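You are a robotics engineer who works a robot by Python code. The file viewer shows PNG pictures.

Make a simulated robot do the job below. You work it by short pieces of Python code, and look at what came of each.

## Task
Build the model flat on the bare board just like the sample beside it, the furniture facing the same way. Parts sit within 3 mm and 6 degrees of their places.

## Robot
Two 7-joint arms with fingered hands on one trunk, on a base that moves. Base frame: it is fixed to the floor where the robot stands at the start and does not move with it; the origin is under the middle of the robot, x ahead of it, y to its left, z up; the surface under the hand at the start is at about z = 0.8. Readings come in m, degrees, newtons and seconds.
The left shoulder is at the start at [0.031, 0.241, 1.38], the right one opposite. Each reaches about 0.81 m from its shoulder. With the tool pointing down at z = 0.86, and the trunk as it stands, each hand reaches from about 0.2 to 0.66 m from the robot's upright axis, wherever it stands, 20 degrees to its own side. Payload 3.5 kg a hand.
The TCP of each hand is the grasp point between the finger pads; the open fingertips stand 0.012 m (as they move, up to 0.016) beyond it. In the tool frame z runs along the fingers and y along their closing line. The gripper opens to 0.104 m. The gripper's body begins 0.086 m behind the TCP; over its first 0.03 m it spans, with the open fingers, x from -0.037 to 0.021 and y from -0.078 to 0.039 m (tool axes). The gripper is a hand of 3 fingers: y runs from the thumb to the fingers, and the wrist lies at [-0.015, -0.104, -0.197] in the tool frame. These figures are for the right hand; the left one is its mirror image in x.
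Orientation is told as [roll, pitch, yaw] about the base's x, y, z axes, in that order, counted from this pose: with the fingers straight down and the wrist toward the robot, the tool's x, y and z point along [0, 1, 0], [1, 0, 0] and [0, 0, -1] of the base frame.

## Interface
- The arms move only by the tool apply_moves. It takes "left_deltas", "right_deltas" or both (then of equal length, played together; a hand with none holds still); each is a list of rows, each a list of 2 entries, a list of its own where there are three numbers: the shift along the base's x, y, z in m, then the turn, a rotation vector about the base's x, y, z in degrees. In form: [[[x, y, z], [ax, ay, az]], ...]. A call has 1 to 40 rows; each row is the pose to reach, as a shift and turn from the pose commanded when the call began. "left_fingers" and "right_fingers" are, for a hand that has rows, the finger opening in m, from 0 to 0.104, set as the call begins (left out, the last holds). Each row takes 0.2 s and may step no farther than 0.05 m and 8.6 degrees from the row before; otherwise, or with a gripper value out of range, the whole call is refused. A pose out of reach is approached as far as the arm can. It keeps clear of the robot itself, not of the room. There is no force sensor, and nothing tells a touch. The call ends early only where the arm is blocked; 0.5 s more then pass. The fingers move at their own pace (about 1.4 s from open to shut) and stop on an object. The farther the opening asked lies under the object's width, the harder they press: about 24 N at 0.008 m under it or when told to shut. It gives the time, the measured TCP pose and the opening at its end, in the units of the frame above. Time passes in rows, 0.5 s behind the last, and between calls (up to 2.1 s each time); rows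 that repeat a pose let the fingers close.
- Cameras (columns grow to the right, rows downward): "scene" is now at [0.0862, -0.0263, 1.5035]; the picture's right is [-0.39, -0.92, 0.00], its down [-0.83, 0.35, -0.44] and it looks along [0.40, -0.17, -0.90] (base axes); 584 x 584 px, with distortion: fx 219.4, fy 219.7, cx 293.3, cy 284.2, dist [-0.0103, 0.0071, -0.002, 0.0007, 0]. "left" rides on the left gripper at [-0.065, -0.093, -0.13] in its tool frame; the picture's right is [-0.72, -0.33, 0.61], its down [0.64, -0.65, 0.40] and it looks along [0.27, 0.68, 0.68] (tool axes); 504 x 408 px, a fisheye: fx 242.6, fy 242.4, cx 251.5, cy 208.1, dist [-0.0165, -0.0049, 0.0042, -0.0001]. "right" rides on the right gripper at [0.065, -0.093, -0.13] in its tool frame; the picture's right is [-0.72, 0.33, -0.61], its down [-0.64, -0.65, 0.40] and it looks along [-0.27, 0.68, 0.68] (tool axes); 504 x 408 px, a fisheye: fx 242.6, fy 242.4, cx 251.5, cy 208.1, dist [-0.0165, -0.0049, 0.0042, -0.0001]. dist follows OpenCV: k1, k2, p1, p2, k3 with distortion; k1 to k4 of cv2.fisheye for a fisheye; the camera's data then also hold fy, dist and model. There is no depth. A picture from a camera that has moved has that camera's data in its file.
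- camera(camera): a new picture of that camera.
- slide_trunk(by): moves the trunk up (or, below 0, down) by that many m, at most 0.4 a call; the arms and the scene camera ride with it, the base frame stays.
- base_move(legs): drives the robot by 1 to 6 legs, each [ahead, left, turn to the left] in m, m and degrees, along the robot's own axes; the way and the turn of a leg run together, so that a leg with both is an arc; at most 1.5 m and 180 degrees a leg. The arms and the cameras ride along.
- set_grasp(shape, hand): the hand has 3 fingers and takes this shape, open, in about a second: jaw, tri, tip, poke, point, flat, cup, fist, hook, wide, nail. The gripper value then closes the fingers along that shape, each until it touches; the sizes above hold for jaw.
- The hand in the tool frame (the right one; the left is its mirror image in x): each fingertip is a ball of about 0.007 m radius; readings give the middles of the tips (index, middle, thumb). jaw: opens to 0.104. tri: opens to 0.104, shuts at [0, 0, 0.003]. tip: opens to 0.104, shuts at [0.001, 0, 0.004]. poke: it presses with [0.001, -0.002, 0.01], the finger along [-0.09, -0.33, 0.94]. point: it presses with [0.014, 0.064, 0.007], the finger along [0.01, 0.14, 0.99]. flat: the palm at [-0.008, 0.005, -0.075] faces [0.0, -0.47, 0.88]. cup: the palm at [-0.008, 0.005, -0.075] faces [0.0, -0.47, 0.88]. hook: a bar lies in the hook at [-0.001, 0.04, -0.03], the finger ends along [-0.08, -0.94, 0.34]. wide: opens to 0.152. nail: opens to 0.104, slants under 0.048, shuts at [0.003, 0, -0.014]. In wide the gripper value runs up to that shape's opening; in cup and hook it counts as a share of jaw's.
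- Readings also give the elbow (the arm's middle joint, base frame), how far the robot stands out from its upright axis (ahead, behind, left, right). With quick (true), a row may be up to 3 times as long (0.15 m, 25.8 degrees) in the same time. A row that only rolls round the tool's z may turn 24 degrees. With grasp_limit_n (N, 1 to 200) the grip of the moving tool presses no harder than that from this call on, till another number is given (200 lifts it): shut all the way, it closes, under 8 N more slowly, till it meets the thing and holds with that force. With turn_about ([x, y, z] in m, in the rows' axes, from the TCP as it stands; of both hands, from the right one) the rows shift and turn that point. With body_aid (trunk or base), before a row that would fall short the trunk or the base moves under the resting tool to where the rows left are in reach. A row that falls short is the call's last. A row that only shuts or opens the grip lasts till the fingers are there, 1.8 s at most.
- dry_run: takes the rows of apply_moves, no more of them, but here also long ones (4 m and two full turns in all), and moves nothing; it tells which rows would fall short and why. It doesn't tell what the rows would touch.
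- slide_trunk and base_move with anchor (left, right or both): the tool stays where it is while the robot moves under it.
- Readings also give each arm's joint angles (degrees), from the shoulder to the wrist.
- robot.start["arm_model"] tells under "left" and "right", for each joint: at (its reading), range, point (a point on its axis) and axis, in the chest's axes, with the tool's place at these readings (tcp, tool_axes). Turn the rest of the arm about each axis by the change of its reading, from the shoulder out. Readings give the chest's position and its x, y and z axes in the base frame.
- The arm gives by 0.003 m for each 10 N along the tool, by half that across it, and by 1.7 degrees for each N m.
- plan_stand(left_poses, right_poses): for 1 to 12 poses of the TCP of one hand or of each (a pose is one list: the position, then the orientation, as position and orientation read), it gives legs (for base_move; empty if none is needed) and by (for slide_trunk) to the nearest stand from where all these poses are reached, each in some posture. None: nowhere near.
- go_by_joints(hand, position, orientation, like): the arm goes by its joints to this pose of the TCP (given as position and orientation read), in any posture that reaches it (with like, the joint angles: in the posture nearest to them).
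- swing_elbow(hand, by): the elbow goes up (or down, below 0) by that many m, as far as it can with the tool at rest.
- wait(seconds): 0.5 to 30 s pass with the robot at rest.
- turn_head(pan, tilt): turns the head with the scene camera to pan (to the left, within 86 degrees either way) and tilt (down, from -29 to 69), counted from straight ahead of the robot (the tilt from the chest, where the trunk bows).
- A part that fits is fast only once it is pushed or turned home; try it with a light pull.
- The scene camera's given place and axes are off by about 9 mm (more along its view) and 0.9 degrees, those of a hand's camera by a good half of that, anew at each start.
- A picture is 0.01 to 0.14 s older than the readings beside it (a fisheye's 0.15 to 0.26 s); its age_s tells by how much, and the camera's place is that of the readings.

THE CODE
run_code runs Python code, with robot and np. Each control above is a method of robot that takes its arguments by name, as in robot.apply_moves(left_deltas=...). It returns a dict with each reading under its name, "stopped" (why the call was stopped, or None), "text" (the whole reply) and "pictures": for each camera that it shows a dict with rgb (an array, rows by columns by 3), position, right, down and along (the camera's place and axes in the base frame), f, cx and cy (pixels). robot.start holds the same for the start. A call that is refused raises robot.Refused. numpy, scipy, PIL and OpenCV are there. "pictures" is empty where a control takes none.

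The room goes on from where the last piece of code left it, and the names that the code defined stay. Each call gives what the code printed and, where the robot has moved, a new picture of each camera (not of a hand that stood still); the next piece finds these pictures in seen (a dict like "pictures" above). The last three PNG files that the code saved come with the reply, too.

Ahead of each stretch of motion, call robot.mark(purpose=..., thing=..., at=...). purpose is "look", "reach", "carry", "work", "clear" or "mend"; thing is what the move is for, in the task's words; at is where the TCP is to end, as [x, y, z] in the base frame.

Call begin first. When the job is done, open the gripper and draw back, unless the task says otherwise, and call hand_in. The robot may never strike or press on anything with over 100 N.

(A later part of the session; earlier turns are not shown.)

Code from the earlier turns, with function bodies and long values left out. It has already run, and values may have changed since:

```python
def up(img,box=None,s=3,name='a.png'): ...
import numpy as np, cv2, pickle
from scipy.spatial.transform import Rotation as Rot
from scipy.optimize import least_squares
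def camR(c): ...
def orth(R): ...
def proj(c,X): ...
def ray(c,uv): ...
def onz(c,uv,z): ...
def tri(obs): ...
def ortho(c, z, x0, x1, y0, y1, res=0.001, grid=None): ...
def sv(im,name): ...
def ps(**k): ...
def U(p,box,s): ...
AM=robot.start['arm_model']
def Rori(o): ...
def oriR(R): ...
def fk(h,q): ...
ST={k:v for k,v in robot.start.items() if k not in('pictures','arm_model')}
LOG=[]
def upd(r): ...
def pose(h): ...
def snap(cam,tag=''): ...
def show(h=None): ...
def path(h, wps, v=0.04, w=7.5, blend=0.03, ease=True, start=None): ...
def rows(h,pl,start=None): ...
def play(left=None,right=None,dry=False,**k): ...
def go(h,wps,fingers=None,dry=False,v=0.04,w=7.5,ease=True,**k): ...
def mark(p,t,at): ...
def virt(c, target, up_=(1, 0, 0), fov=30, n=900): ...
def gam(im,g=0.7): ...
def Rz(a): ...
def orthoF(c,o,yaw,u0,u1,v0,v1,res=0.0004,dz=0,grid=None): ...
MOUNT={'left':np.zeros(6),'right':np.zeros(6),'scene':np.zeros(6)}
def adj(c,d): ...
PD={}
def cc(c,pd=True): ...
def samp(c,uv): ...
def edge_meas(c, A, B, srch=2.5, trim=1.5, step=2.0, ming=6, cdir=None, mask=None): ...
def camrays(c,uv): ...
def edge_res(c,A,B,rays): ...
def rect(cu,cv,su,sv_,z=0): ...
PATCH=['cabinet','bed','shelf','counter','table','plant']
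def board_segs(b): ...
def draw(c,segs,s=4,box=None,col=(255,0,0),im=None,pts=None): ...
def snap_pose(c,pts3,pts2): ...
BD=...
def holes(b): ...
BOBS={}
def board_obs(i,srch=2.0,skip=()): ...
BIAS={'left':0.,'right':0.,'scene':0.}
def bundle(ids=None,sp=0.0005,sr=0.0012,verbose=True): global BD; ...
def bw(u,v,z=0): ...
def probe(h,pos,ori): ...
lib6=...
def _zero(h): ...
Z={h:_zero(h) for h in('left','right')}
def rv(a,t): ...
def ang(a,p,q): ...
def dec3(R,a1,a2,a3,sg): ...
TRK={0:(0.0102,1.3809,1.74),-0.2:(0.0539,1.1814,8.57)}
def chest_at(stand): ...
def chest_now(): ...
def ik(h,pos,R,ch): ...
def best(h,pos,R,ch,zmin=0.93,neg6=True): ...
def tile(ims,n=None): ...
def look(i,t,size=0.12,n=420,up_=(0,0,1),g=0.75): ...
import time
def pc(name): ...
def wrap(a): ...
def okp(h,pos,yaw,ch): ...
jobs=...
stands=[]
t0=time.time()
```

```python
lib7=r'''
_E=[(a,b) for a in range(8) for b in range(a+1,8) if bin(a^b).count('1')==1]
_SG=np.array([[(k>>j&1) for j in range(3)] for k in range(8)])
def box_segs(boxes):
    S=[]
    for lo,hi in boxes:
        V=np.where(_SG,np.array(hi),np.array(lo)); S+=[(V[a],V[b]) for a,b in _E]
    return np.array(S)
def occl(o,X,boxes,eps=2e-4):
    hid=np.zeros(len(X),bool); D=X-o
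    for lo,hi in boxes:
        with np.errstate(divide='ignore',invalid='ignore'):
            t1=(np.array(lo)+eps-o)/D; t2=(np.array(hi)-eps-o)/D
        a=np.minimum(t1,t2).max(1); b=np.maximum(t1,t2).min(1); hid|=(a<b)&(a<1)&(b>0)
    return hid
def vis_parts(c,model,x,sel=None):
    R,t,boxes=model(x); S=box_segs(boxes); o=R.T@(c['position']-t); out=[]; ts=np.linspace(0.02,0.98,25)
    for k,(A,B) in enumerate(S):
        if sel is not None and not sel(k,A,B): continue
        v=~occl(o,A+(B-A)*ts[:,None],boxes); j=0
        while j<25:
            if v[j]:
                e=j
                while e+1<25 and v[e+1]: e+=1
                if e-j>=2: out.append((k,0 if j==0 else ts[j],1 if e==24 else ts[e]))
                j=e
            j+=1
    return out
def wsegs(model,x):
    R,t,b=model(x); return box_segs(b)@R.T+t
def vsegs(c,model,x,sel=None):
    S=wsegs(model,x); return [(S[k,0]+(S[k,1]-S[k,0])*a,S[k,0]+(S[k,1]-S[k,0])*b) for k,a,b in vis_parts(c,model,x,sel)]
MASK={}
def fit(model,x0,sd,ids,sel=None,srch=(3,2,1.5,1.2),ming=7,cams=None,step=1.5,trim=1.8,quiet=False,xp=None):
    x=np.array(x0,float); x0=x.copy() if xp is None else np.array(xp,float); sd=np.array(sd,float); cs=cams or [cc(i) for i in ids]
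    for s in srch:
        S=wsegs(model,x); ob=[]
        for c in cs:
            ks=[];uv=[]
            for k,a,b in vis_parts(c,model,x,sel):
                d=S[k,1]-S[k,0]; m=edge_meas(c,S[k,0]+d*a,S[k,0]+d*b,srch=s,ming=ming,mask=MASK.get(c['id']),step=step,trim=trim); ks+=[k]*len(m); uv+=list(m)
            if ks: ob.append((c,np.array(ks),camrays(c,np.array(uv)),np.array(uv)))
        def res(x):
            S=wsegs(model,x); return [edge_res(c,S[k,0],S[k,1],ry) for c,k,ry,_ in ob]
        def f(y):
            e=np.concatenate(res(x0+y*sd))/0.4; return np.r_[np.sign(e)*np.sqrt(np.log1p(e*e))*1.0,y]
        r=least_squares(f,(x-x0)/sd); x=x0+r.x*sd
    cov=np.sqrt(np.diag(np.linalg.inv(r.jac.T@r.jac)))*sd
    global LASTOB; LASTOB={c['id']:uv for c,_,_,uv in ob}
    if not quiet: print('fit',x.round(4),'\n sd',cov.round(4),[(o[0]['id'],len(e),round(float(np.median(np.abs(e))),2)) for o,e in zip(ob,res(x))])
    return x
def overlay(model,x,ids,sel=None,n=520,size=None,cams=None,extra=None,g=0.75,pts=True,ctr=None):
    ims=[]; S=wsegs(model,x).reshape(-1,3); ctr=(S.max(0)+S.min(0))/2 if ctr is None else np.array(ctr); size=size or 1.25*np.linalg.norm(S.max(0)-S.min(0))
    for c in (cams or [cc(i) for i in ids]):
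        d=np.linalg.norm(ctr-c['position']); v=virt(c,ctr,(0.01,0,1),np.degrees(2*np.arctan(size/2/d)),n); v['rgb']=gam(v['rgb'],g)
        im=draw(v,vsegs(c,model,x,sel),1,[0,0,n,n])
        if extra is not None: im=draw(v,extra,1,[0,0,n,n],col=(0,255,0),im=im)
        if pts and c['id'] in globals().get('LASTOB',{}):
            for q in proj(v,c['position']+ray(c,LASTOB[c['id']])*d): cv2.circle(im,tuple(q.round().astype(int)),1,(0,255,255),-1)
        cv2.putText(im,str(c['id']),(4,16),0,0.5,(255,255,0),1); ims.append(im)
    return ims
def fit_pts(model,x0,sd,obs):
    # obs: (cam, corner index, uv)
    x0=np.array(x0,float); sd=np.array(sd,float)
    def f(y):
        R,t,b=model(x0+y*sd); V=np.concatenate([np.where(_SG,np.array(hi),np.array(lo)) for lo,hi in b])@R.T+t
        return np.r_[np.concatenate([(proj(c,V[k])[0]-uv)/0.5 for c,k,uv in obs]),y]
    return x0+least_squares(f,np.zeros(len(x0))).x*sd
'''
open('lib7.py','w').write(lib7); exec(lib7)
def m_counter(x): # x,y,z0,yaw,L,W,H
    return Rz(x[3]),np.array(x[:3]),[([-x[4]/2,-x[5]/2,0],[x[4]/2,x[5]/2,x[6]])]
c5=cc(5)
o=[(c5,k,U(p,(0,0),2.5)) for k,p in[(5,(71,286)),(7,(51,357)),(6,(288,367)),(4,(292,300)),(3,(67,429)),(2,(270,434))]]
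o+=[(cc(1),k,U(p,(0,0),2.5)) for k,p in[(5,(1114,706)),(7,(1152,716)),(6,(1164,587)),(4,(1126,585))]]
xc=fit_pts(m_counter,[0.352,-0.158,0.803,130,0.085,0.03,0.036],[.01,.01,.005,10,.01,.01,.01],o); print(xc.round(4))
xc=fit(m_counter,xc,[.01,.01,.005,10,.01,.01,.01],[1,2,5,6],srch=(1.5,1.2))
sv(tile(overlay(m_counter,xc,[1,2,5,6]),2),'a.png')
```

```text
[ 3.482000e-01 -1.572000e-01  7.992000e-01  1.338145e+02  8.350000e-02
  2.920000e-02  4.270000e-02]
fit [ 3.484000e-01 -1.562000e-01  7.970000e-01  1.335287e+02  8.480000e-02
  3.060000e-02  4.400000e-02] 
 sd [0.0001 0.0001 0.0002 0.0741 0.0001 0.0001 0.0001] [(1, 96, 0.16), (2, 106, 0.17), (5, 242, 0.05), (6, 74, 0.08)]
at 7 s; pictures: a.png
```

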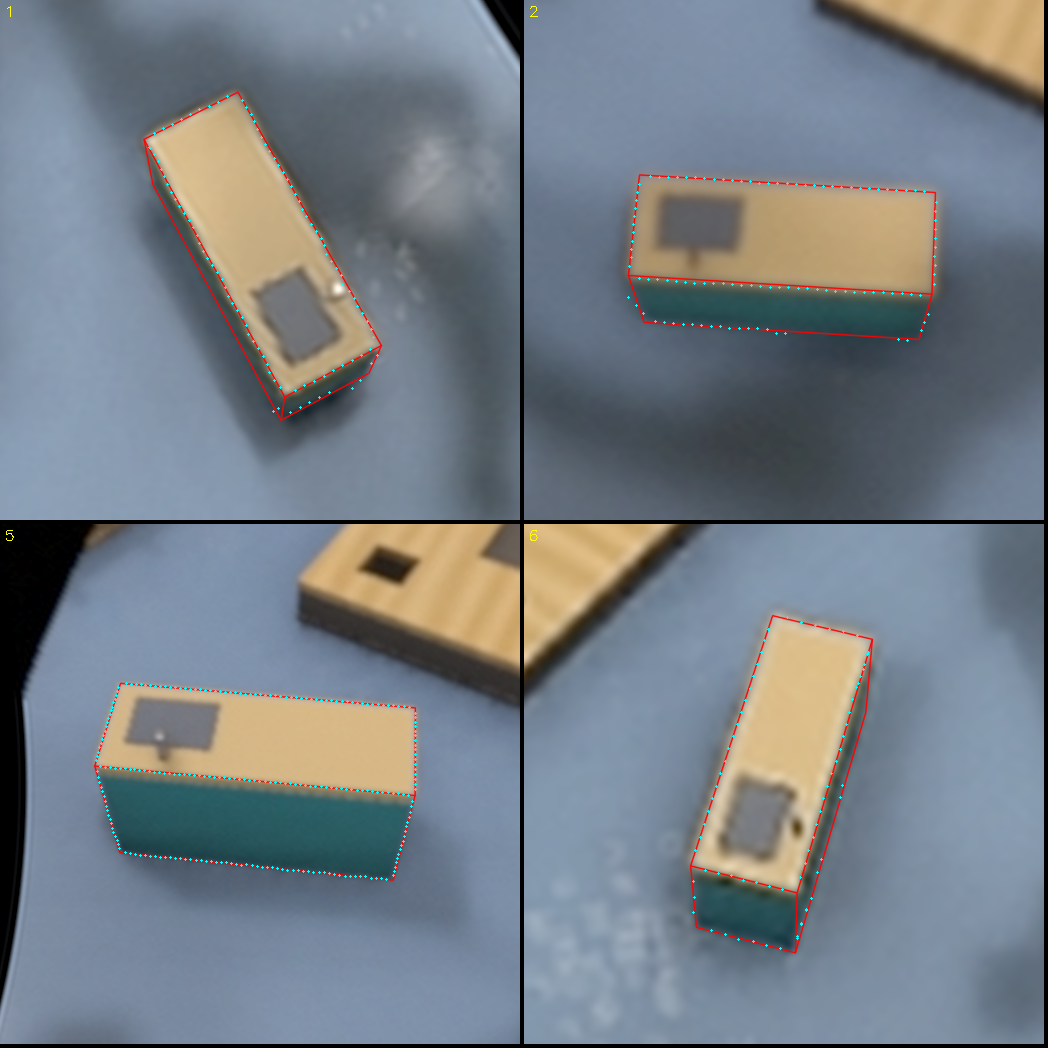

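```python
wp=[([0.39,-0.27,0.91],[0,0,50]),([0.3484,-0.1562,0.90],[0,0,133.5])]
for p_,R_ in path('right',wp)[::3]:
    m,d,q,E=best('right',p_,R_,chest_now(),zmin=0.9); print(p_.round(3),oriR(R_).round(0),round(m),round(d,3),None if q is None else (q.round(0),E.round(2)))
r=go('right',wp,dry=True); print(r['text'])
r=go('right',wp+[([0.3484,-0.1562,0.825],None),([0.3484,-0.1562,0.88],None),(pc('counter')+[0,0,0.06],[0,0,19.2]),(pc('counter')+[0,0,0.025],None)],dry=True,v=0.1,w=20); print(r['text'])
```

```text
[ 0.356 -0.32   0.874] [0. 2. 5.] 1 0.237 (array([ 118.,  -21.,  137.,  143.,  -39.,  -77., -139.]), array([ 0.35, -0.15,  1.25]))
[ 0.373 -0.295  0.892] [ 0.  1. 27.] 6 0.26 (array([ 127.,  -16.,  140.,  138.,  -56.,  -74., -154.]), array([ 0.34, -0.18,  1.3 ]))
[ 0.389 -0.271  0.909] [ 0.  0. 49.] 13 0.294 (array([ 110.,   85., -118.,  131.,   81.,  -40.,   -3.]), array([ 0.13, -0.54,  1.18]))
[ 0.379 -0.241  0.907] [ 0.  0. 71.] 18 0.314 (array([ 110.,   77., -119.,  126.,  101.,  -41.,  -33.]), array([ 0.16, -0.53,  1.18]))
[ 0.368 -0.211  0.905] [ 0.  0. 93.] 22 0.334 (array([ 114.,   67., -124.,  122.,  118.,  -45.,  -58.]), array([ 0.21, -0.51,  1.2 ]))
[ 0.357 -0.18   0.902] [  0.   0. 116.] 27 0.353 (array([ 109.,   57., -118.,  117.,  124.,  -54.,  -75.]), array([ 0.26, -0.48,  1.2 ]))
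[ 0.348 -0.156  0.9  ] [  0.   0. 134.] 31 0.367 (array([ 106.,   48., -116.,  113.,  127.,  -61.,  -86.]), array([ 0.3 , -0.45,  1.2 ]))
DRY: every row is in reach
every row is in reach
right fingertips at the last pose, as now bent (base frame): [[0.305, -0.12, 0.896], [0.317, -0.107, 0.895], [0.39, -0.201, 0.898]]
DRY: every row is in reach
every row is in reach
right fingertips at the last pose, as now bent (base frame): [[0.58, -0.103, 0.839], [0.587, -0.119, 0.838], [0.472, -0.147, 0.841]]
at 7 s; pictures: scene
```

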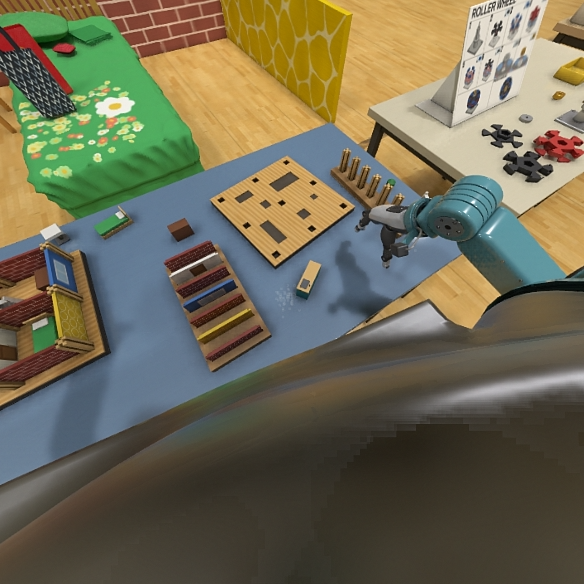

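```python
for z in (0.9,0.825):
    d,Q,m,E=ik('right',[0.3484,-0.1562,z],[0,0,133.5],chest_now()); ok=m>0; print(z,E[ok][:,2].min(),E[ok][np.argmin(E[ok][:,2])],Q[ok][np.argmin(E[ok][:,2])].round(0))
mark('reach','kitchen counter',[0.3484,-0.1562,0.825])
r=go('right',wp); show('right')
c=snap('right','counter hover'); s=snap('scene','counter hover')
up(c['rgb'],None,2.5,'r.png')
```

```text
0.9 0.9713667533987453 [ 0.24152293 -0.384212    0.97136675] [  42.   31.  -31.  113.   91. -113.  -69.]
0.825 0.9298209377428625 [ 0.20332236 -0.35497533  0.92982094] [  31.   25.  -26.  107.   75. -115.  -82.]
["right joints allow a turn about the tool's z of: [80.0, -140.0]"]
right [0.3483, -0.1566, 0.8989] [0.0, 0.3, 133.2] gap 0.1037 q [51.4, 40.5, -45.4, 113.4, 97.4, -100.4, -69.5] elbow [0.2511, -0.4236, 1.0142]
t 11.3 stopped None chest [0.0537, 0.0003, 1.1819] base [0.0023, -0.0015, -0.3] trunk [-0.274, 0.48]
at 11 s; pictures: scene, right, r.png
```

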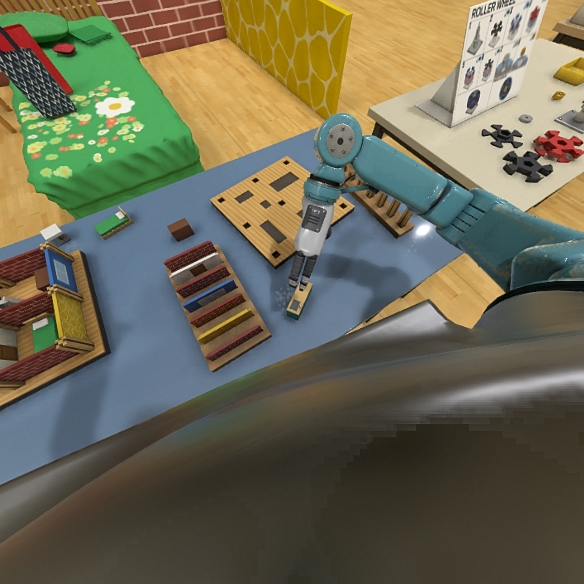

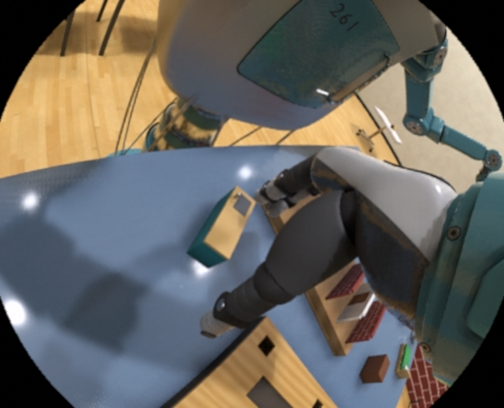

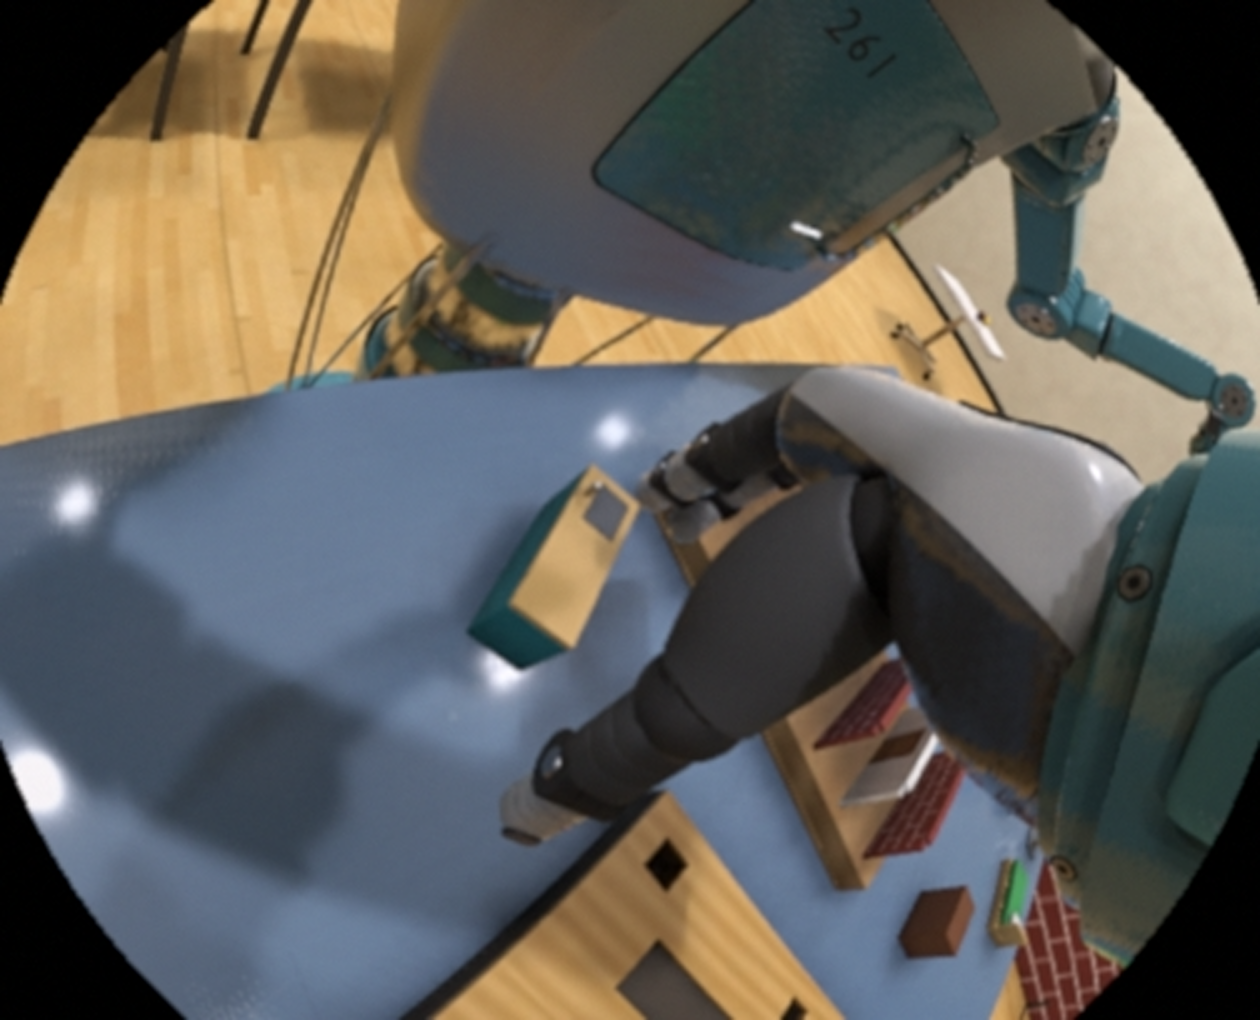

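```python
lib8=r'''
OBJ={}   # name -> dict(model,x,sd,x0,ids,sel)
def obj_obs(name,srch=1.5,ids=None):
    o=OBJ[name]; S=wsegs(o['model'],o['x']); o.setdefault('obs',{})
    for i in (ids or o['ids']):
        c=cc(i); ks=[];uv=[]
        for k,a,b in vis_parts(c,o['model'],o['x'],o.get('sel')):
            d=S[k,1]-S[k,0]; m=edge_meas(c,S[k,0]+d*a,S[k,0]+d*b,srch=srch,ming=8,mask=MASK.get(i),step=2.5,trim=1.8); ks+=[k]*len(m); uv+=list(m)
        if ks: o['obs'][i]=(np.array(ks),camrays(c,np.array(uv)),np.array(uv))
def bundle(sp=0.0005,sr=0.0012,verbose=True,last=6,objs=None):
    global BD
    from scipy.optimize._numdiff import approx_derivative, group_columns
    objs=list(OBJ) if objs is None else objs
    ids=sorted(set([i for i in BOBS if len(BOBS[i][0])>8]+[i for n in objs for i in OBJ[n]['obs']])); cams=['left','right','scene']; nb=len(BD)
    off={};n0=nb+21
    for n in objs: off[n]=n0; n0+=len(OBJ[n]['x'])
    x0=np.r_[BD,np.concatenate([MOUNT[k] for k in cams]),[BIAS[k] for k in cams],np.concatenate([OBJ[n]['x'] for n in objs]+[[]]),np.concatenate([PD.get(i,np.zeros(6)) for i in ids])]
    rob=lambda e:np.sign(e)*np.sqrt(2*(np.sqrt(1+e*e)-1))
    def f(x,pat=None):
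        b=x[:nb]; S=board_segs(b); R=[]; SO={n:wsegs(OBJ[n]['model'],x[off[n]:off[n]+len(OBJ[n]['x'])]) for n in objs}
        def add(r,cols):
            R.append(np.atleast_1d(r))
            if pat is not None: pat.append((len(R[-1]),cols))
        for j,i in enumerate(ids):
            ci=cams.index(LOG[i]['cam']); D=x[n0+6*j:n0+6*j+6]; c=adj(LOG[i],x[nb+6*ci:nb+6*ci+6]+D)
            cols=list(range(nb+6*ci,nb+6*ci+6))+list(range(n0+6*j,n0+6*j+6))
            if i in BOBS and len(BOBS[i][0]):
                k,ry,_=BOBS[i]; add(rob((edge_res(c,S[k,0],S[k,1],ry)-x[nb+18+ci])/0.3),cols+list(range(nb))+[nb+18+ci])
            for n in objs:
                if i in OBJ[n]['obs']:
                    k,ry,_=OBJ[n]['obs'][i]; add(0.6*rob(edge_res(c,SO[n][k,0],SO[n][k,1],ry)/0.3),cols+list(range(off[n],off[n]+len(OBJ[n]['x']))))
            w=LOG[i].get('w',1)
            add(np.r_[D[:3]/sp,D[3:]/sr]/w,cols[6:])
        for ci,k in enumerate(cams):
            M=x[nb+6*ci:nb+6*ci+6]; add(np.r_[M[:3]/(0.004 if k!='scene' else 0.007),M[3:]/(0.007 if k!='scene' else 0.012)],list(range(nb+6*ci,nb+6*ci+6)))
        for n in objs:
            o=OBJ[n]; add((x[off[n]:off[n]+len(o['x'])]-o['x0'])/o['sd'],list(range(off[n],off[n]+len(o['x']))))
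        add(x[nb+18:nb+21]/0.2,[nb+18,nb+19,nb+20]); add((b[6]-0.156)/0.001,[6])
        if 'ZPRI' in globals(): add((b[2]-ZPRI[0])/ZPRI[1],[2])
        return np.concatenate(R)
    pat=[]; n=len(f(x0,pat)); M=np.zeros((n,len(x0)),dtype=np.int8); r=0
    for m,cols in pat: M[r:r+m][:,cols]=1; r+=m
    from scipy.sparse import csr_matrix
    sp_=csr_matrix(M); gr=group_columns(sp_); x=x0.copy()
    for it in range(10):
        J=approx_derivative(f,x,method='2-point',abs_step=1e-7,sparsity=(sp_,gr)); Hs=(J.T@J).toarray()
        dx=-np.linalg.solve(Hs+1e-6*np.eye(len(x)),J.T@f(x)); x+=dx
        if np.abs(dx[nb:nb+18]).max()<5e-6 and it>1: break
    sd=np.sqrt(np.diag(np.linalg.inv(Hs+1e-6*np.eye(len(x))))); BD=x[:nb].copy(); S=board_segs(BD)
    for j,k in enumerate(cams): MOUNT[k]=x[nb+6*j:nb+6*j+6].copy(); BIAS[k]=x[nb+18+j]
    for n in objs: OBJ[n]['x']=x[off[n]:off[n]+len(OBJ[n]['x'])].copy()
    for j,i in enumerate(ids):
        PD[i]=x[n0+6*j:n0+6*j+6].copy()
        if verbose and j>=len(ids)-last:
            s=''
            if i in BOBS and len(BOBS[i][0]): k,ry,_=BOBS[i]; s='%d med %.2f'%(len(k),np.median(np.abs(edge_res(cc(i),S[k,0],S[k,1],ry)-BIAS[LOG[i]['cam']])))
            R=orth(camR(LOG[i])); print(i,LOG[i]['cam'],LOG[i]['tag'],s,'dW',(R@PD[i][:3]*1000).round(2),np.degrees(R@PD[i][3:]).round(2))
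    if verbose:
        print('board',BD[:6].round(5),'sd',sd[:6].round(5),'bias',x[nb+18:nb+21].round(2))
        for j,k in enumerate(cams): print(k,(MOUNT[k][:3]*1000).round(2),np.degrees(MOUNT[k][3:]).round(3),'sd',(sd[nb+6*j:nb+6*j+3]*1000).round(2),np.degrees(sd[nb+6*j+3:nb+6*j+6]).round(3))
        for n in objs: print(n,OBJ[n]['x'].round(4))
def addobj(name,model,x,sd,ids,sel=None):
    OBJ[name]=dict(model=model,x=np.array(x,float),x0=np.array(x,float),sd=np.array(sd,float),ids=list(ids),sel=sel); obj_obs(name)
def track(i,model,x,srch=(8,5,3,2,1.5),sel=None):
    # small pose correction of picture i so that a known object fits
    d=PD.get(i,np.zeros(6)).copy(); S=wsegs(model,x); M=MOUNT[LOG[i]['cam']]
    for s in srch:
        c=adj(LOG[i],M+d); ks=[];uv=[]
        for k,a,b in vis_parts(c,model,x,sel):
            e=S[k,1]-S[k,0]; m=edge_meas(c,S[k,0]+e*a,S[k,0]+e*b,srch=s,ming=8,mask=MASK.get(i)); ks+=[k]*len(m); uv+=list(m)
        k=np.array(ks); ry=camrays(c,np.array(uv))
        d=least_squares(lambda d:np.r_[edge_res(adj(LOG[i],M+d),S[k,0],S[k,1],ry)/0.5,d[:3]/0.003,d[3:]/0.003],d,loss='cauchy',x_scale=1e-3).x
    PD[i]=d; return d
'''
open('lib8.py','w').write(lib8); exec(lib8)
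np.set_printoptions(suppress=True,linewidth=170)
i=8
sv(tile(overlay(m_counter,xc,[8],pts=False)),'a.png')
print(track(8,m_counter,xc).round(4))
print(board_obs(8,srch=4),board_obs(9))
addobj('counter',m_counter,xc,[.01,.01,.005,10,.01,.01,.01],[1,2,5,6,8])
bundle(); 
for i in BOBS: board_obs(i)
obj_obs('counter'); bundle(last=9)
sv(draw(cc(8),np.r_[board_segs(BD),np.array(vsegs(cc(8),m_counter,OBJ['counter']['x']))],0,box=[150,170,400,408]),'b.png')
sv(look(8,[0.626,0.112,0.82],0.1,600)['rgb'],'c.png')
```

```text
[ 0.0015  0.0013  0.0072 -0.0003 -0.      0.0197]
43 139
1 left start 261 med 0.07 dW [ 0.08 -0.01 -0.07] [-0.01  0.02 -0.  ]
2 right start 234 med 0.08 dW [-0.24  0.11  0.04] [-0.09  0.05  0.06]
5 right low1 243 med 0.06 dW [ 0.18 -0.12  1.36] [-0.07 -0.02  0.13]
6 scene low1 165 med 0.04 dW [-0.04  0.01 -0.01] [0.   0.01 0.02]
8 right counter hover 43 med 0.13 dW [ 0.03  0.02 -1.39] [-0.08  0.16 -0.2 ]
9 scene counter hover 139 med 0.04 dW [ 0.04  0.03 -0.03] [0.01 0.01 0.01]
board [ 0.6158  -0.18932  0.81927 19.15277  0.13069  0.01847] sd [0.00114 0.00139 0.00252 0.25128 0.00045 0.00021] bias [-0.12 -0.31 -0.07]
left [ 1.67 -1.81  6.6 ] [-0.294  0.6    0.021] sd [1.85 1.41 1.8 ] [0.179 0.143 0.189]
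right [ 0.1   5.64 -4.88] [0.442 0.129 0.464] sd [1.49 1.03 1.65] [0.159 0.118 0.178]
scene [  2.79   2.48 -11.9 ] [-0.345  0.041 -0.585] sd [1.54 1.56 2.55] [0.094 0.133 0.231]
counter [  0.3466  -0.1572   0.7985 133.586    0.0844   0.0306   0.0436]
0 scene start 119 med 0.05 dW [-0.04 -0.04  0.09] [-0.01 -0.01 -0.03]
1 left start 258 med 0.06 dW [ 0.08 -0.01 -0.07] [-0.01  0.02 -0.  ]
2 right start 234 med 0.08 dW [-0.25  0.12  0.06] [-0.08  0.05  0.07]
5 right low1 242 med 0.06 dW [ 0.19 -0.12  1.45] [-0.06 -0.02  0.13]
6 scene low1 167 med 0.04 dW [-0.05  0.   -0.  ] [0.   0.01 0.02]
8 right counter hover 62 med 0.11 dW [ 0.03  0.02 -1.5 ] [-0.07  0.15 -0.21]
9 scene counter hover 140 med 0.04 dW [ 0.05  0.04 -0.04] [0.01 0.   0.01]
board [ 0.61575 -0.18936  0.81922 19.1663   0.13066  0.01848] sd [0.00113 0.00138 0.00252 0.25117 0.00045 0.00021] bias [-0.11 -0.3  -0.07]
left [ 1.73 -1.91  6.49] [-0.31   0.597  0.019] sd [1.84 1.41 1.8 ] [0.179 0.143 0.189]
right [-0.07  5.67 -4.86] [0.431 0.152 0.461] sd [1.49 1.02 1.65] [0.159 0.117 0.178]
scene [  3.     2.52 -11.79] [-0.343  0.031 -0.597] sd [1.54 1.55 2.55] [0.094 0.133 0.231]
counter [  0.3465  -0.1573   0.7987 133.6028   0.0843   0.0305   0.0435]
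at 11 s; pictures: a.png, b.png, c.png
```

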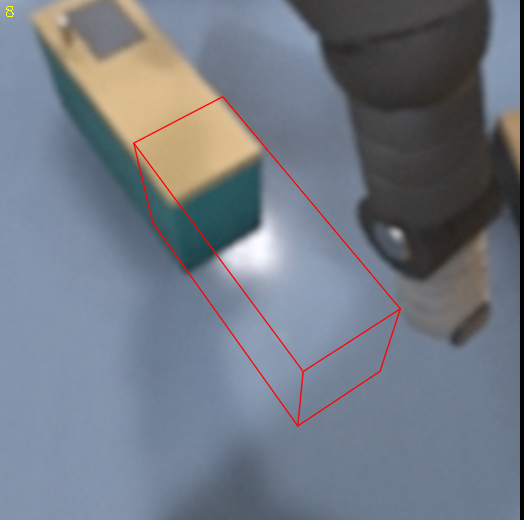

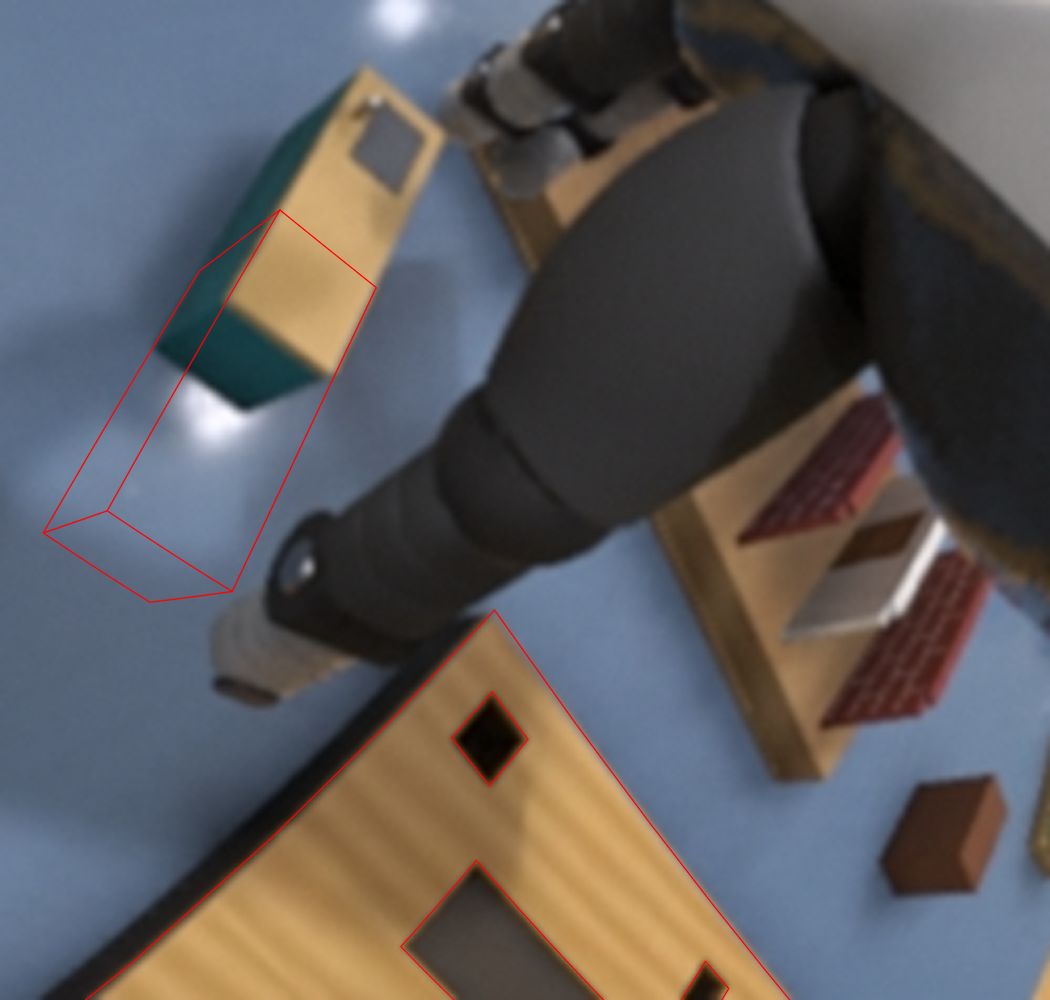

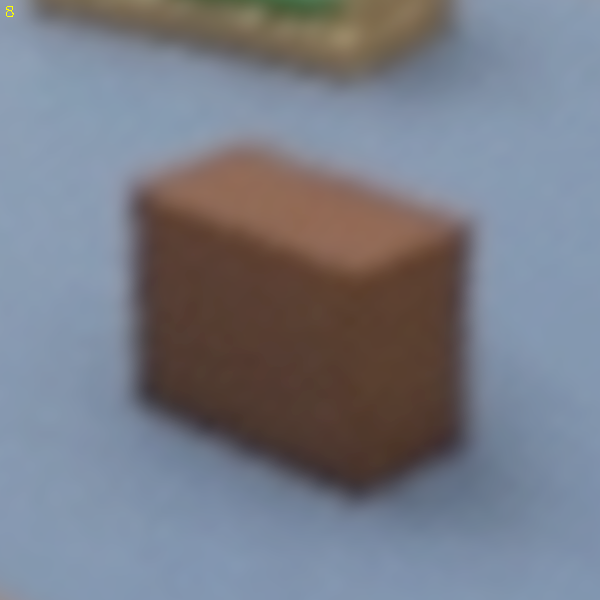

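```python
sv(tile([ortho(cc(i),0.842,0.2,0.5,-0.35,0.0,0.0006,0.05) for i in (6,9)]),'a.png')
sv(tile([ortho(cc(i),0.842,0.2,0.5,-0.35,0.0,0.0006,0.05) for i in (5,8)]),'b.png')
print(LOG[8]['position'],LOG[8]['age_s'],r['text'])
```

```text
[ 0.3656 -0.2695  1.0302] 0.229 clock: 11.3
left_position: [0.4523, 0.5614, 1.029]
left_orientation: [0.0, 0.0, 10.1]
left_finger_gap: 0.1034
left_shape: jaw
left_fingertips: [[-0.0058, 0.0583, 0.0028], [0.0109, 0.0583, 0.0038], [0.0003, -0.0598, 0.0017]]
left_joint angles: [19.1, 64.5, 25.9, 98.9, 61.0, -90.9, 5.2]
left_elbow: [0.1206, 0.5179, 1.0648]
right_position: [0.3483, -0.1566, 0.8989]
right_orientation: [0.0, 0.3, 133.2]
right_finger_gap: 0.1037
right_shape: jaw
right_fingertips: [[0.0053, 0.0582, 0.0031], [-0.0107, 0.0588, 0.0032], [-0.0001, -0.0587, 0.0021]]
right_joint angles: [51.4, 40.5, -45.4, 113.4, 97.4, -100.4, -69.5]
right_elbow: [0.2511, -0.4236, 1.0142]
right joints allow a turn about the tool's z of: [80.0, -140.0]
trunk travel left (down, up): [-0.274, 0.48]
robot x, y, heading: [0.0023, -0.0015, -0.3]
stands out: [0.526, 0.24, 0.609, 0.496]
chest position: [0.0537, 0.0003, 1.1819]
chest axes: [[0.9889, 0.0, -0.1486], [0.0, 1.0, 0.0], [0.1486, 0.0, 0.9889]]
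head pan, tilt: [-23.0, 64.1]
at 11 s; pictures: a.png, b.png
```

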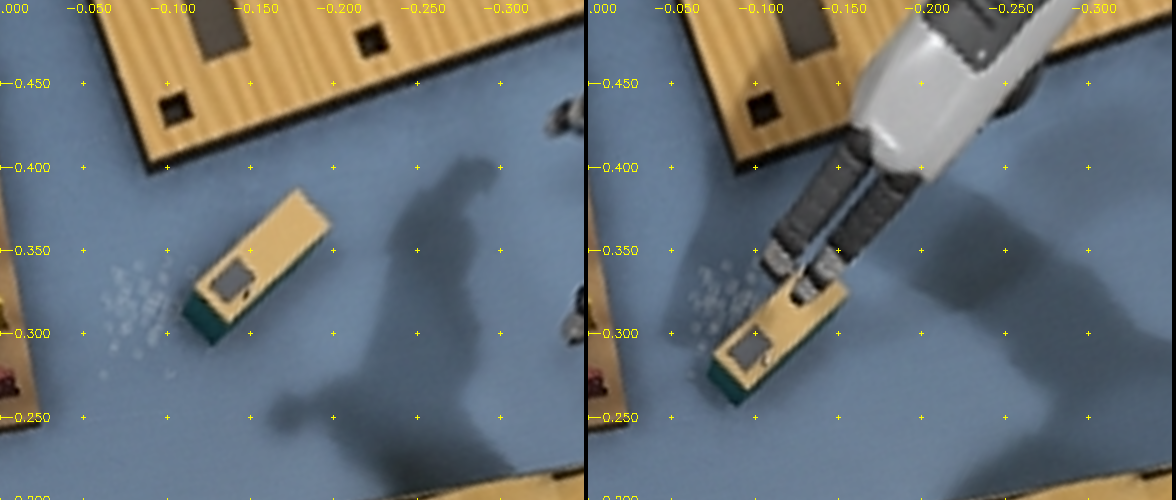

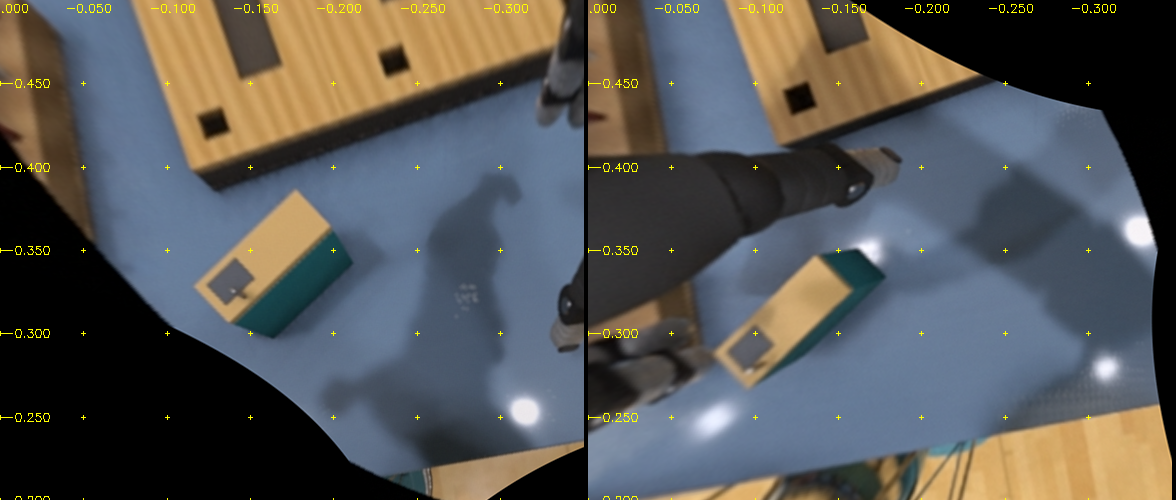

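```python
a=LOG[6]['rgb'].astype(int); b=LOG[9]['rgb'].astype(int)
d=np.clip(np.abs(a-b).max(2)*3,0,255).astype(np.uint8)
up(np.stack([d]*3,2),(0,100,480,400),2.6,'a.png')
del OBJ['counter']['obs'][8]; OBJ['counter']['ids']=[1,2,5,6]
x=OBJ['counter']['x'].copy(); x[:2]=[0.309,-0.115]; x[3]=131
xc2=fit(m_counter,x,[.01,.01,.0005,10,.0002,.0002,.0002],[8,9],srch=(4,3,2,1.5,1.2))
sv(tile(overlay(m_counter,xc2,[8,9])),'b.png')
addobj('counter2',m_counter,xc2,[.01,.01,.001,10,.0003,.0003,.0003],[8,9]); bundle()
```

```text
fit [  0.3067  -0.1158   0.7983 133.704    0.0847   0.0305   0.0434] 
 sd [0.0001 0.0001 0.0002 0.0922 0.0001 0.0001 0.0002] [(8, 202, 0.16), (9, 76, 0.09)]
1 left start 258 med 0.07 dW [ 0.08  0.   -0.09] [-0.01  0.02 -0.  ]
2 right start 234 med 0.08 dW [-0.12  0.18 -0.14] [-0.07  0.04  0.06]
5 right low1 242 med 0.06 dW [ 0.07 -0.19  1.24] [-0.03 -0.06  0.1 ]
6 scene low1 167 med 0.04 dW [ 0.19  0.16 -0.15] [ 0.01  0.01 -0.  ]
8 right counter hover 62 med 0.10 dW [ 0.02  0.01 -1.09] [-0.08  0.08 -0.16]
9 scene counter hover 140 med 0.05 dW [-0.24 -0.11  0.15] [-0.    0.01  0.04]
board [ 0.61542 -0.18874  0.81929 19.20362  0.13048  0.01855] sd [0.00092 0.00138 0.00106 0.25069 0.00033 0.0002 ] bias [-0.14 -0.32 -0.08]
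left [ 1.69 -1.18  7.44] [-0.29  0.63 -0.02] sd [1.44 1.19 1.22] [0.178 0.143 0.188]
right [-0.42  4.71 -4.92] [0.376 0.14  0.381] sd [0.84 0.6  0.88] [0.158 0.116 0.178]
scene [  3.04   2.32 -11.57] [-0.376  0.009 -0.642] sd [1.46 1.21 1.81] [0.093 0.131 0.231]
counter [  0.3467  -0.1566   0.7987 133.4892   0.0843   0.0305   0.0436]
counter2 [  0.306   -0.1159   0.7983 133.7245   0.085    0.0306   0.0433]
at 11 s; pictures: a.png, b.png
```

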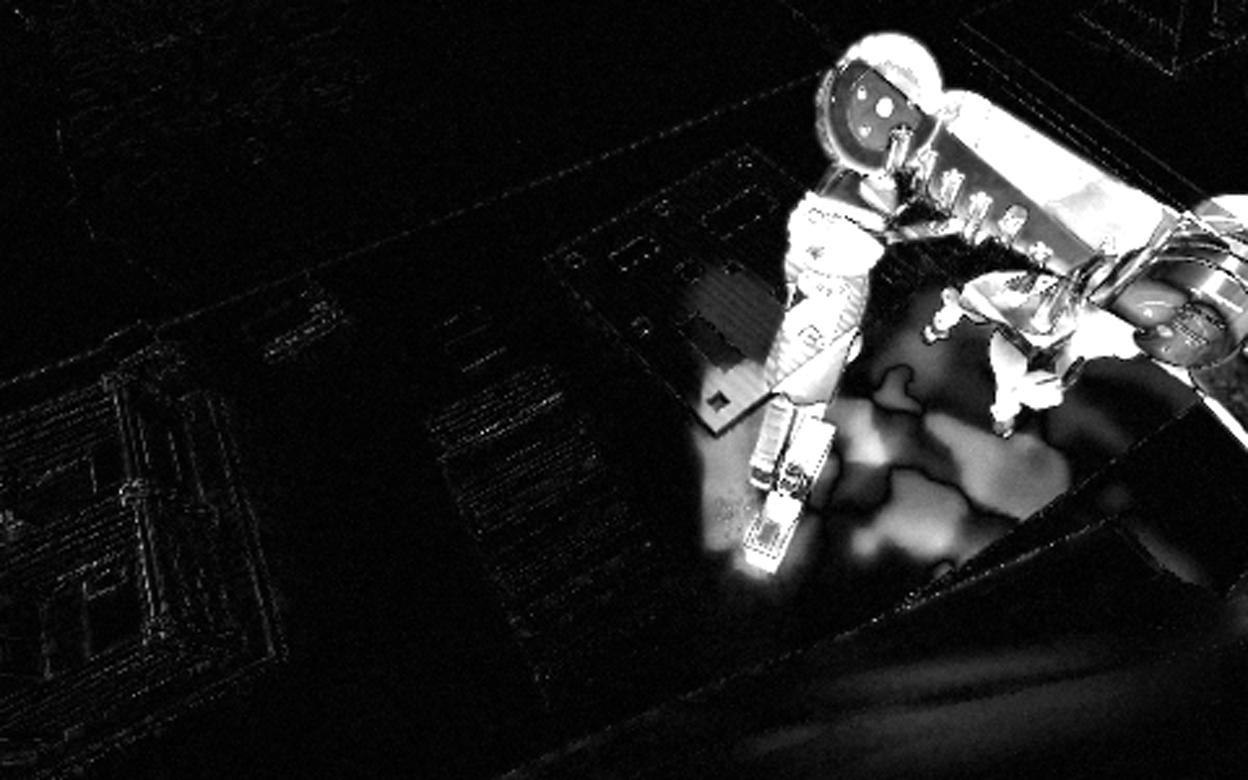

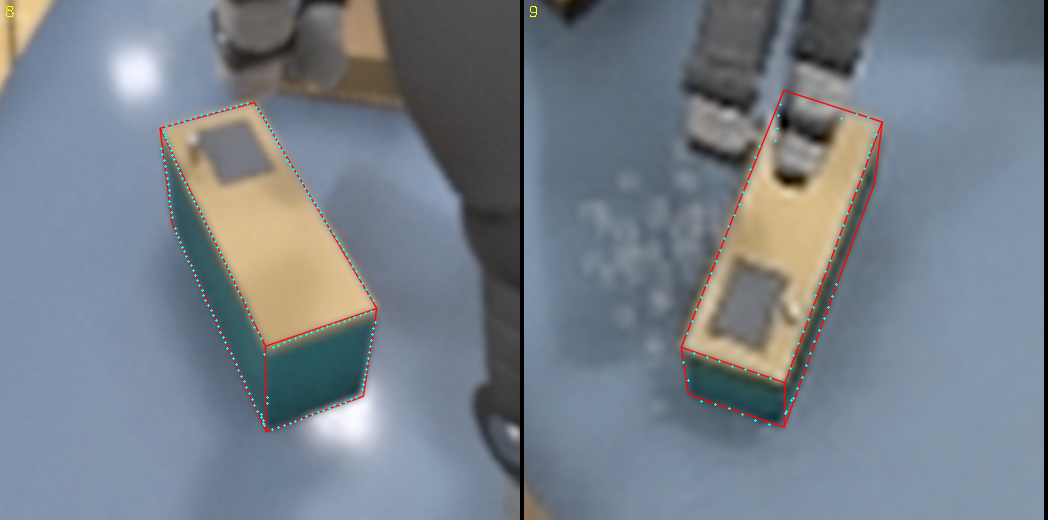

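```python
lib9=r'''
def _mount(h):
    s=1 if h=='right' else -1
    r_=np.array([-0.719,s*0.3271,-s*0.6133]); a_=np.array([-s*0.2684,0.6833,0.6791])
    return np.array([s*0.065,-0.093,-0.13]),orth(np.stack([r_,np.cross(a_,r_),a_],1))
MNT={h:_mount(h) for h in('left','right')}
def tcp_of(c,pd=True):
    if isinstance(c,int): c=LOG[c]
    c2=adj(c,PD.get(c['id'],np.zeros(6))) if pd else c
    t,Rm=MNT[c['cam']]; R=orth(camR(c2))@Rm.T; return c2['position']-R@t,R
FRESH={}
def upd(r):
    for k,v in r.items():
        if k!='pictures': ST[k]=v
    return r
def pose(h):
    i=FRESH.get(h)
    if i is not None: return tcp_of(i)
    return np.array(ST[h+'_position'],float), Rori(ST[h+'_orientation'])
_snap=snap if not hasattr(snap,'w') else snap.w
def snap(cam,tag=''):
    c=_snap(cam,tag)
    if cam!='scene': FRESH[cam]=c['id']
    return c
snap.w=_snap
_play=play if not hasattr(play,'w') else play.w
def play(left=None,right=None,dry=False,**k):
    r=_play(left,right,dry,**k)
    if not dry:
        for h,x in(('left',left),('right',right)):
            if x and np.abs(np.array(x)).max()>0: FRESH.pop(h,None)
    return r
play.w=_play
def grip(h,w,**k): return play(**{h:[[[0,0,0],[0,0,0]]],h+'_fingers':w},**k)
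def rep(h,tag=''):
    c=snap(h,tag); p,R=tcp_of(c); print('pic',c['id'],tag,'tcp',p.round(4),oriR(R).round(2),'read',ST[h+'_position'],ST[h+'_orientation'],'gap',ST[h+'_finger_gap'],'elbow',ST[h+'_elbow'],'q',ST[h+'_joint angles'],'t',ST['clock']); return c['id']
'''
open('lib9.py','w').write(lib9); exec(lib9)
for i in (1,3,7,2,5,8): p_,R_=tcp_of(i,False); print(i,p_.round(4),oriR(R_).round(2),LOG[i]['st'][LOG[i]['cam']+'_position'],LOG[i]['st'][LOG[i]['cam']+'_orientation'])
FRESH['right']=8
x=OBJ['counter2']['x']; g=np.array([x[0],x[1],0.828])+Rori([0,0,x[3]])@[0.001,0,0]
go('right',[(g+[0,0,0.042],[0,0,x[3]]),(g,None)],dry=True)
mark('reach','kitchen counter',g)
go('right',[(g+[0,0,0.058],[0,0,x[3]],0.03),(g+[0,0,0.04],None,0.02)])
i=rep('right','counter near')
xx=fit(m_counter,x,[.01,.01,.0005,10,.0002,.0002,.0002],[i],srch=(4,3,2,1.5,1.2))
sv(tile(overlay(m_counter,xx,[i],n=700,size=0.17)),'b.png')
```

```text
1 [0.4092 0.0167 1.1324] [-0.01 -0.01  0.01] [0.4082, 0.0158, 1.1325] [-0.1, 0.0, 0.0]
3 [0.4509 0.5605 1.0279] [ 0.06 -0.01 10.02] [0.4521, 0.562, 1.0295] [-0.1, 0.1, 10.0]
7 [0.451  0.5609 1.0284] [ 0.14 -0.02  9.99] [0.4516, 0.5606, 1.0294] [0.0, 0.0, 10.1]
2 [ 0.3518 -0.327   1.0846] [-0.    0.    0.02] [0.351, -0.3253, 1.0834] [0.0, 0.1, 0.0]
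5 [ 0.354  -0.3267  0.869 ] [ 0.15  2.32 -0.09] [0.3531, -0.3247, 0.8704] [0.1, 2.3, 0.2]
8 [ 0.3499 -0.1579  0.8995] [  0.02   0.41 133.19] [0.3483, -0.1566, 0.8989] [0.0, 0.3, 133.2]
DRY: every row is in reach
["right joints allow a turn about the tool's z of: [60.0, -160.0]"]
pic 10 counter near tcp [ 0.3048 -0.1157  0.8682] [  0.13  -0.2  133.95] read [0.3034, -0.1155, 0.8692] [0.2, -0.1, 134.0] gap 0.1037 elbow [0.245, -0.4064, 0.9876] q [46.0, 37.3, -50.1, 120.3, 90.6, -95.3, -63.9] t 12.5
fit [  0.3082  -0.1168   0.7971 133.0454   0.0848   0.0304   0.0428] 
 sd [0.0001 0.0002 0.0003 0.0764 0.0002 0.0001 0.0002] [(10, 229, 0.16)]
at 13 s; pictures: scene, right, b.png
```

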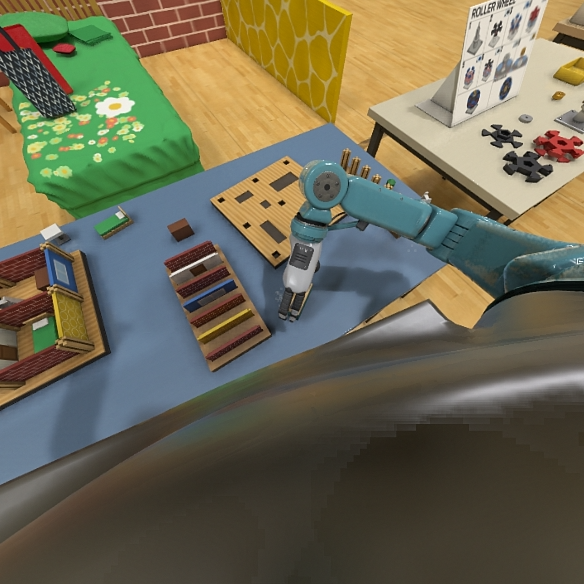

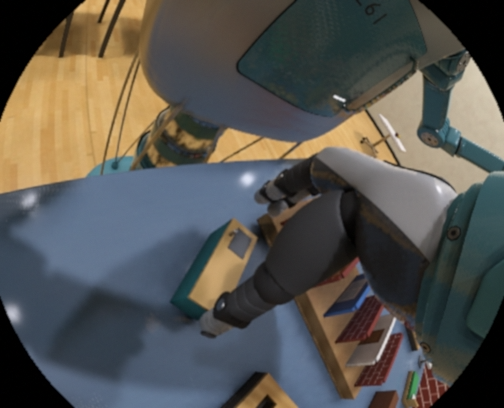

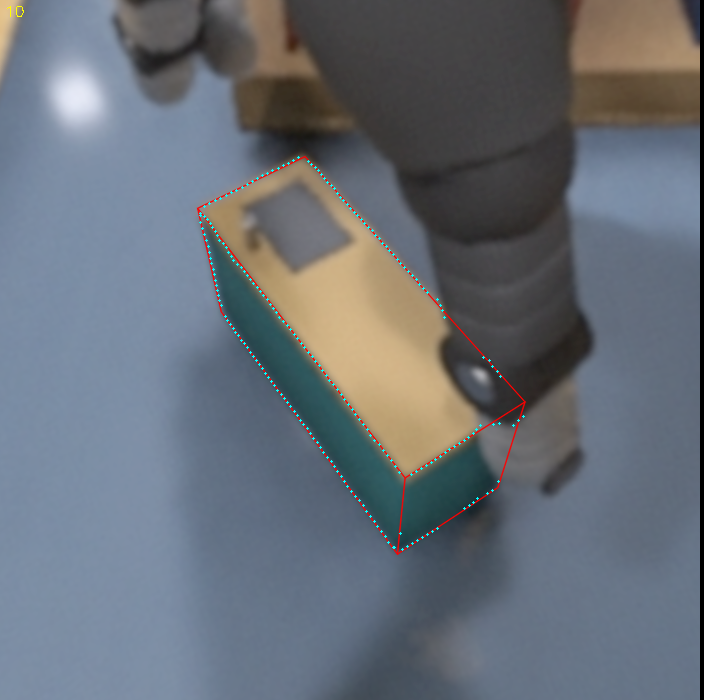

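```python
track(10,m_counter,OBJ['counter2']['x'],srch=(4,3,2,1.5))
OBJ['counter2']['ids'].append(10); obj_obs('counter2'); print(board_obs(10,3))
bundle(sp=0.001,sr=0.003,last=9)
for i in (8,10):
    p_,R_=tcp_of(i); print(i,p_.round(4),oriR(R_).round(2))
x=OBJ['counter2']['x']; p_,R_=tcp_of(10); print(R_.T@(x[:3]-p_))
tips=np.array(ST['right_fingertips'])@R_.T+p_
im=draw(cc(10),[(t,t+1e-4) for t in tips],4,[170,150,330,360])
for t in tips:
    q=(proj(cc(10),t)[0]-[170,150]+.5)*4-.5; cv2.circle(im,tuple(q.round().astype(int)),int(4*242*0.007/np.linalg.norm(t-cc(10)['position'])),(255,0,0),1)
sv(im,'a.png')
```

```text
11
0 scene start 119 med 0.04 dW [-0.12  0.05  0.21] [-0.01 -0.01 -0.02]
1 left start 258 med 0.06 dW [ 0.38  0.01 -0.33] [-0.06  0.1  -0.01]
2 right start 234 med 0.07 dW [-0.07  0.47 -0.33] [-0.16 -0.03  0.08]
5 right low1 242 med 0.05 dW [-0.24 -0.52  0.47] [-0.07 -0.15  0.16]
6 scene low1 167 med 0.04 dW [-0.01  0.12 -0.09] [-0.01  0.02  0.02]
8 right counter hover 62 med 0.05 dW [ 0.49 -0.1  -2.04] [-0.18  0.15 -0.51]
9 scene counter hover 140 med 0.04 dW [-0.01 -0.15  0.07] [0.   0.02 0.04]
10 right counter near 11 med 0.06 dW [-0.41  0.13  2.04] [-0.1  -0.02  0.26]
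board [ 0.61696 -0.18901  0.81847 19.24867  0.13076  0.01857] sd [0.00122 0.00157 0.00108 0.2602  0.0004  0.0002 ] bias [-0.13 -0.32 -0.08]
left [ 1.13 -1.73  7.73] [-0.275  0.573 -0.051] sd [1.72 1.49 1.48] [0.217 0.194 0.223]
right [ 0.95  4.02 -4.56] [0.296 0.014 0.339] sd [0.97 0.73 0.95] [0.179 0.144 0.193]
scene [  2.13   1.82 -11.22] [-0.358  0.063 -0.651] sd [1.6  1.4  2.01] [0.131 0.162 0.252]
counter [  0.3476  -0.157    0.7975 133.5491   0.0846   0.0306   0.0439]
counter2 [  0.3072  -0.1156   0.7983 133.4655   0.0849   0.0305   0.0432]
8 [ 0.3511 -0.1583  0.8972] [  0.25   0.44 132.68]
10 [ 0.304  -0.1159  0.87  ] [  0.18  -0.11 134.2 ]
[-0.00271581 -0.00218601  0.07174329]
at 13 s; pictures: a.png
```

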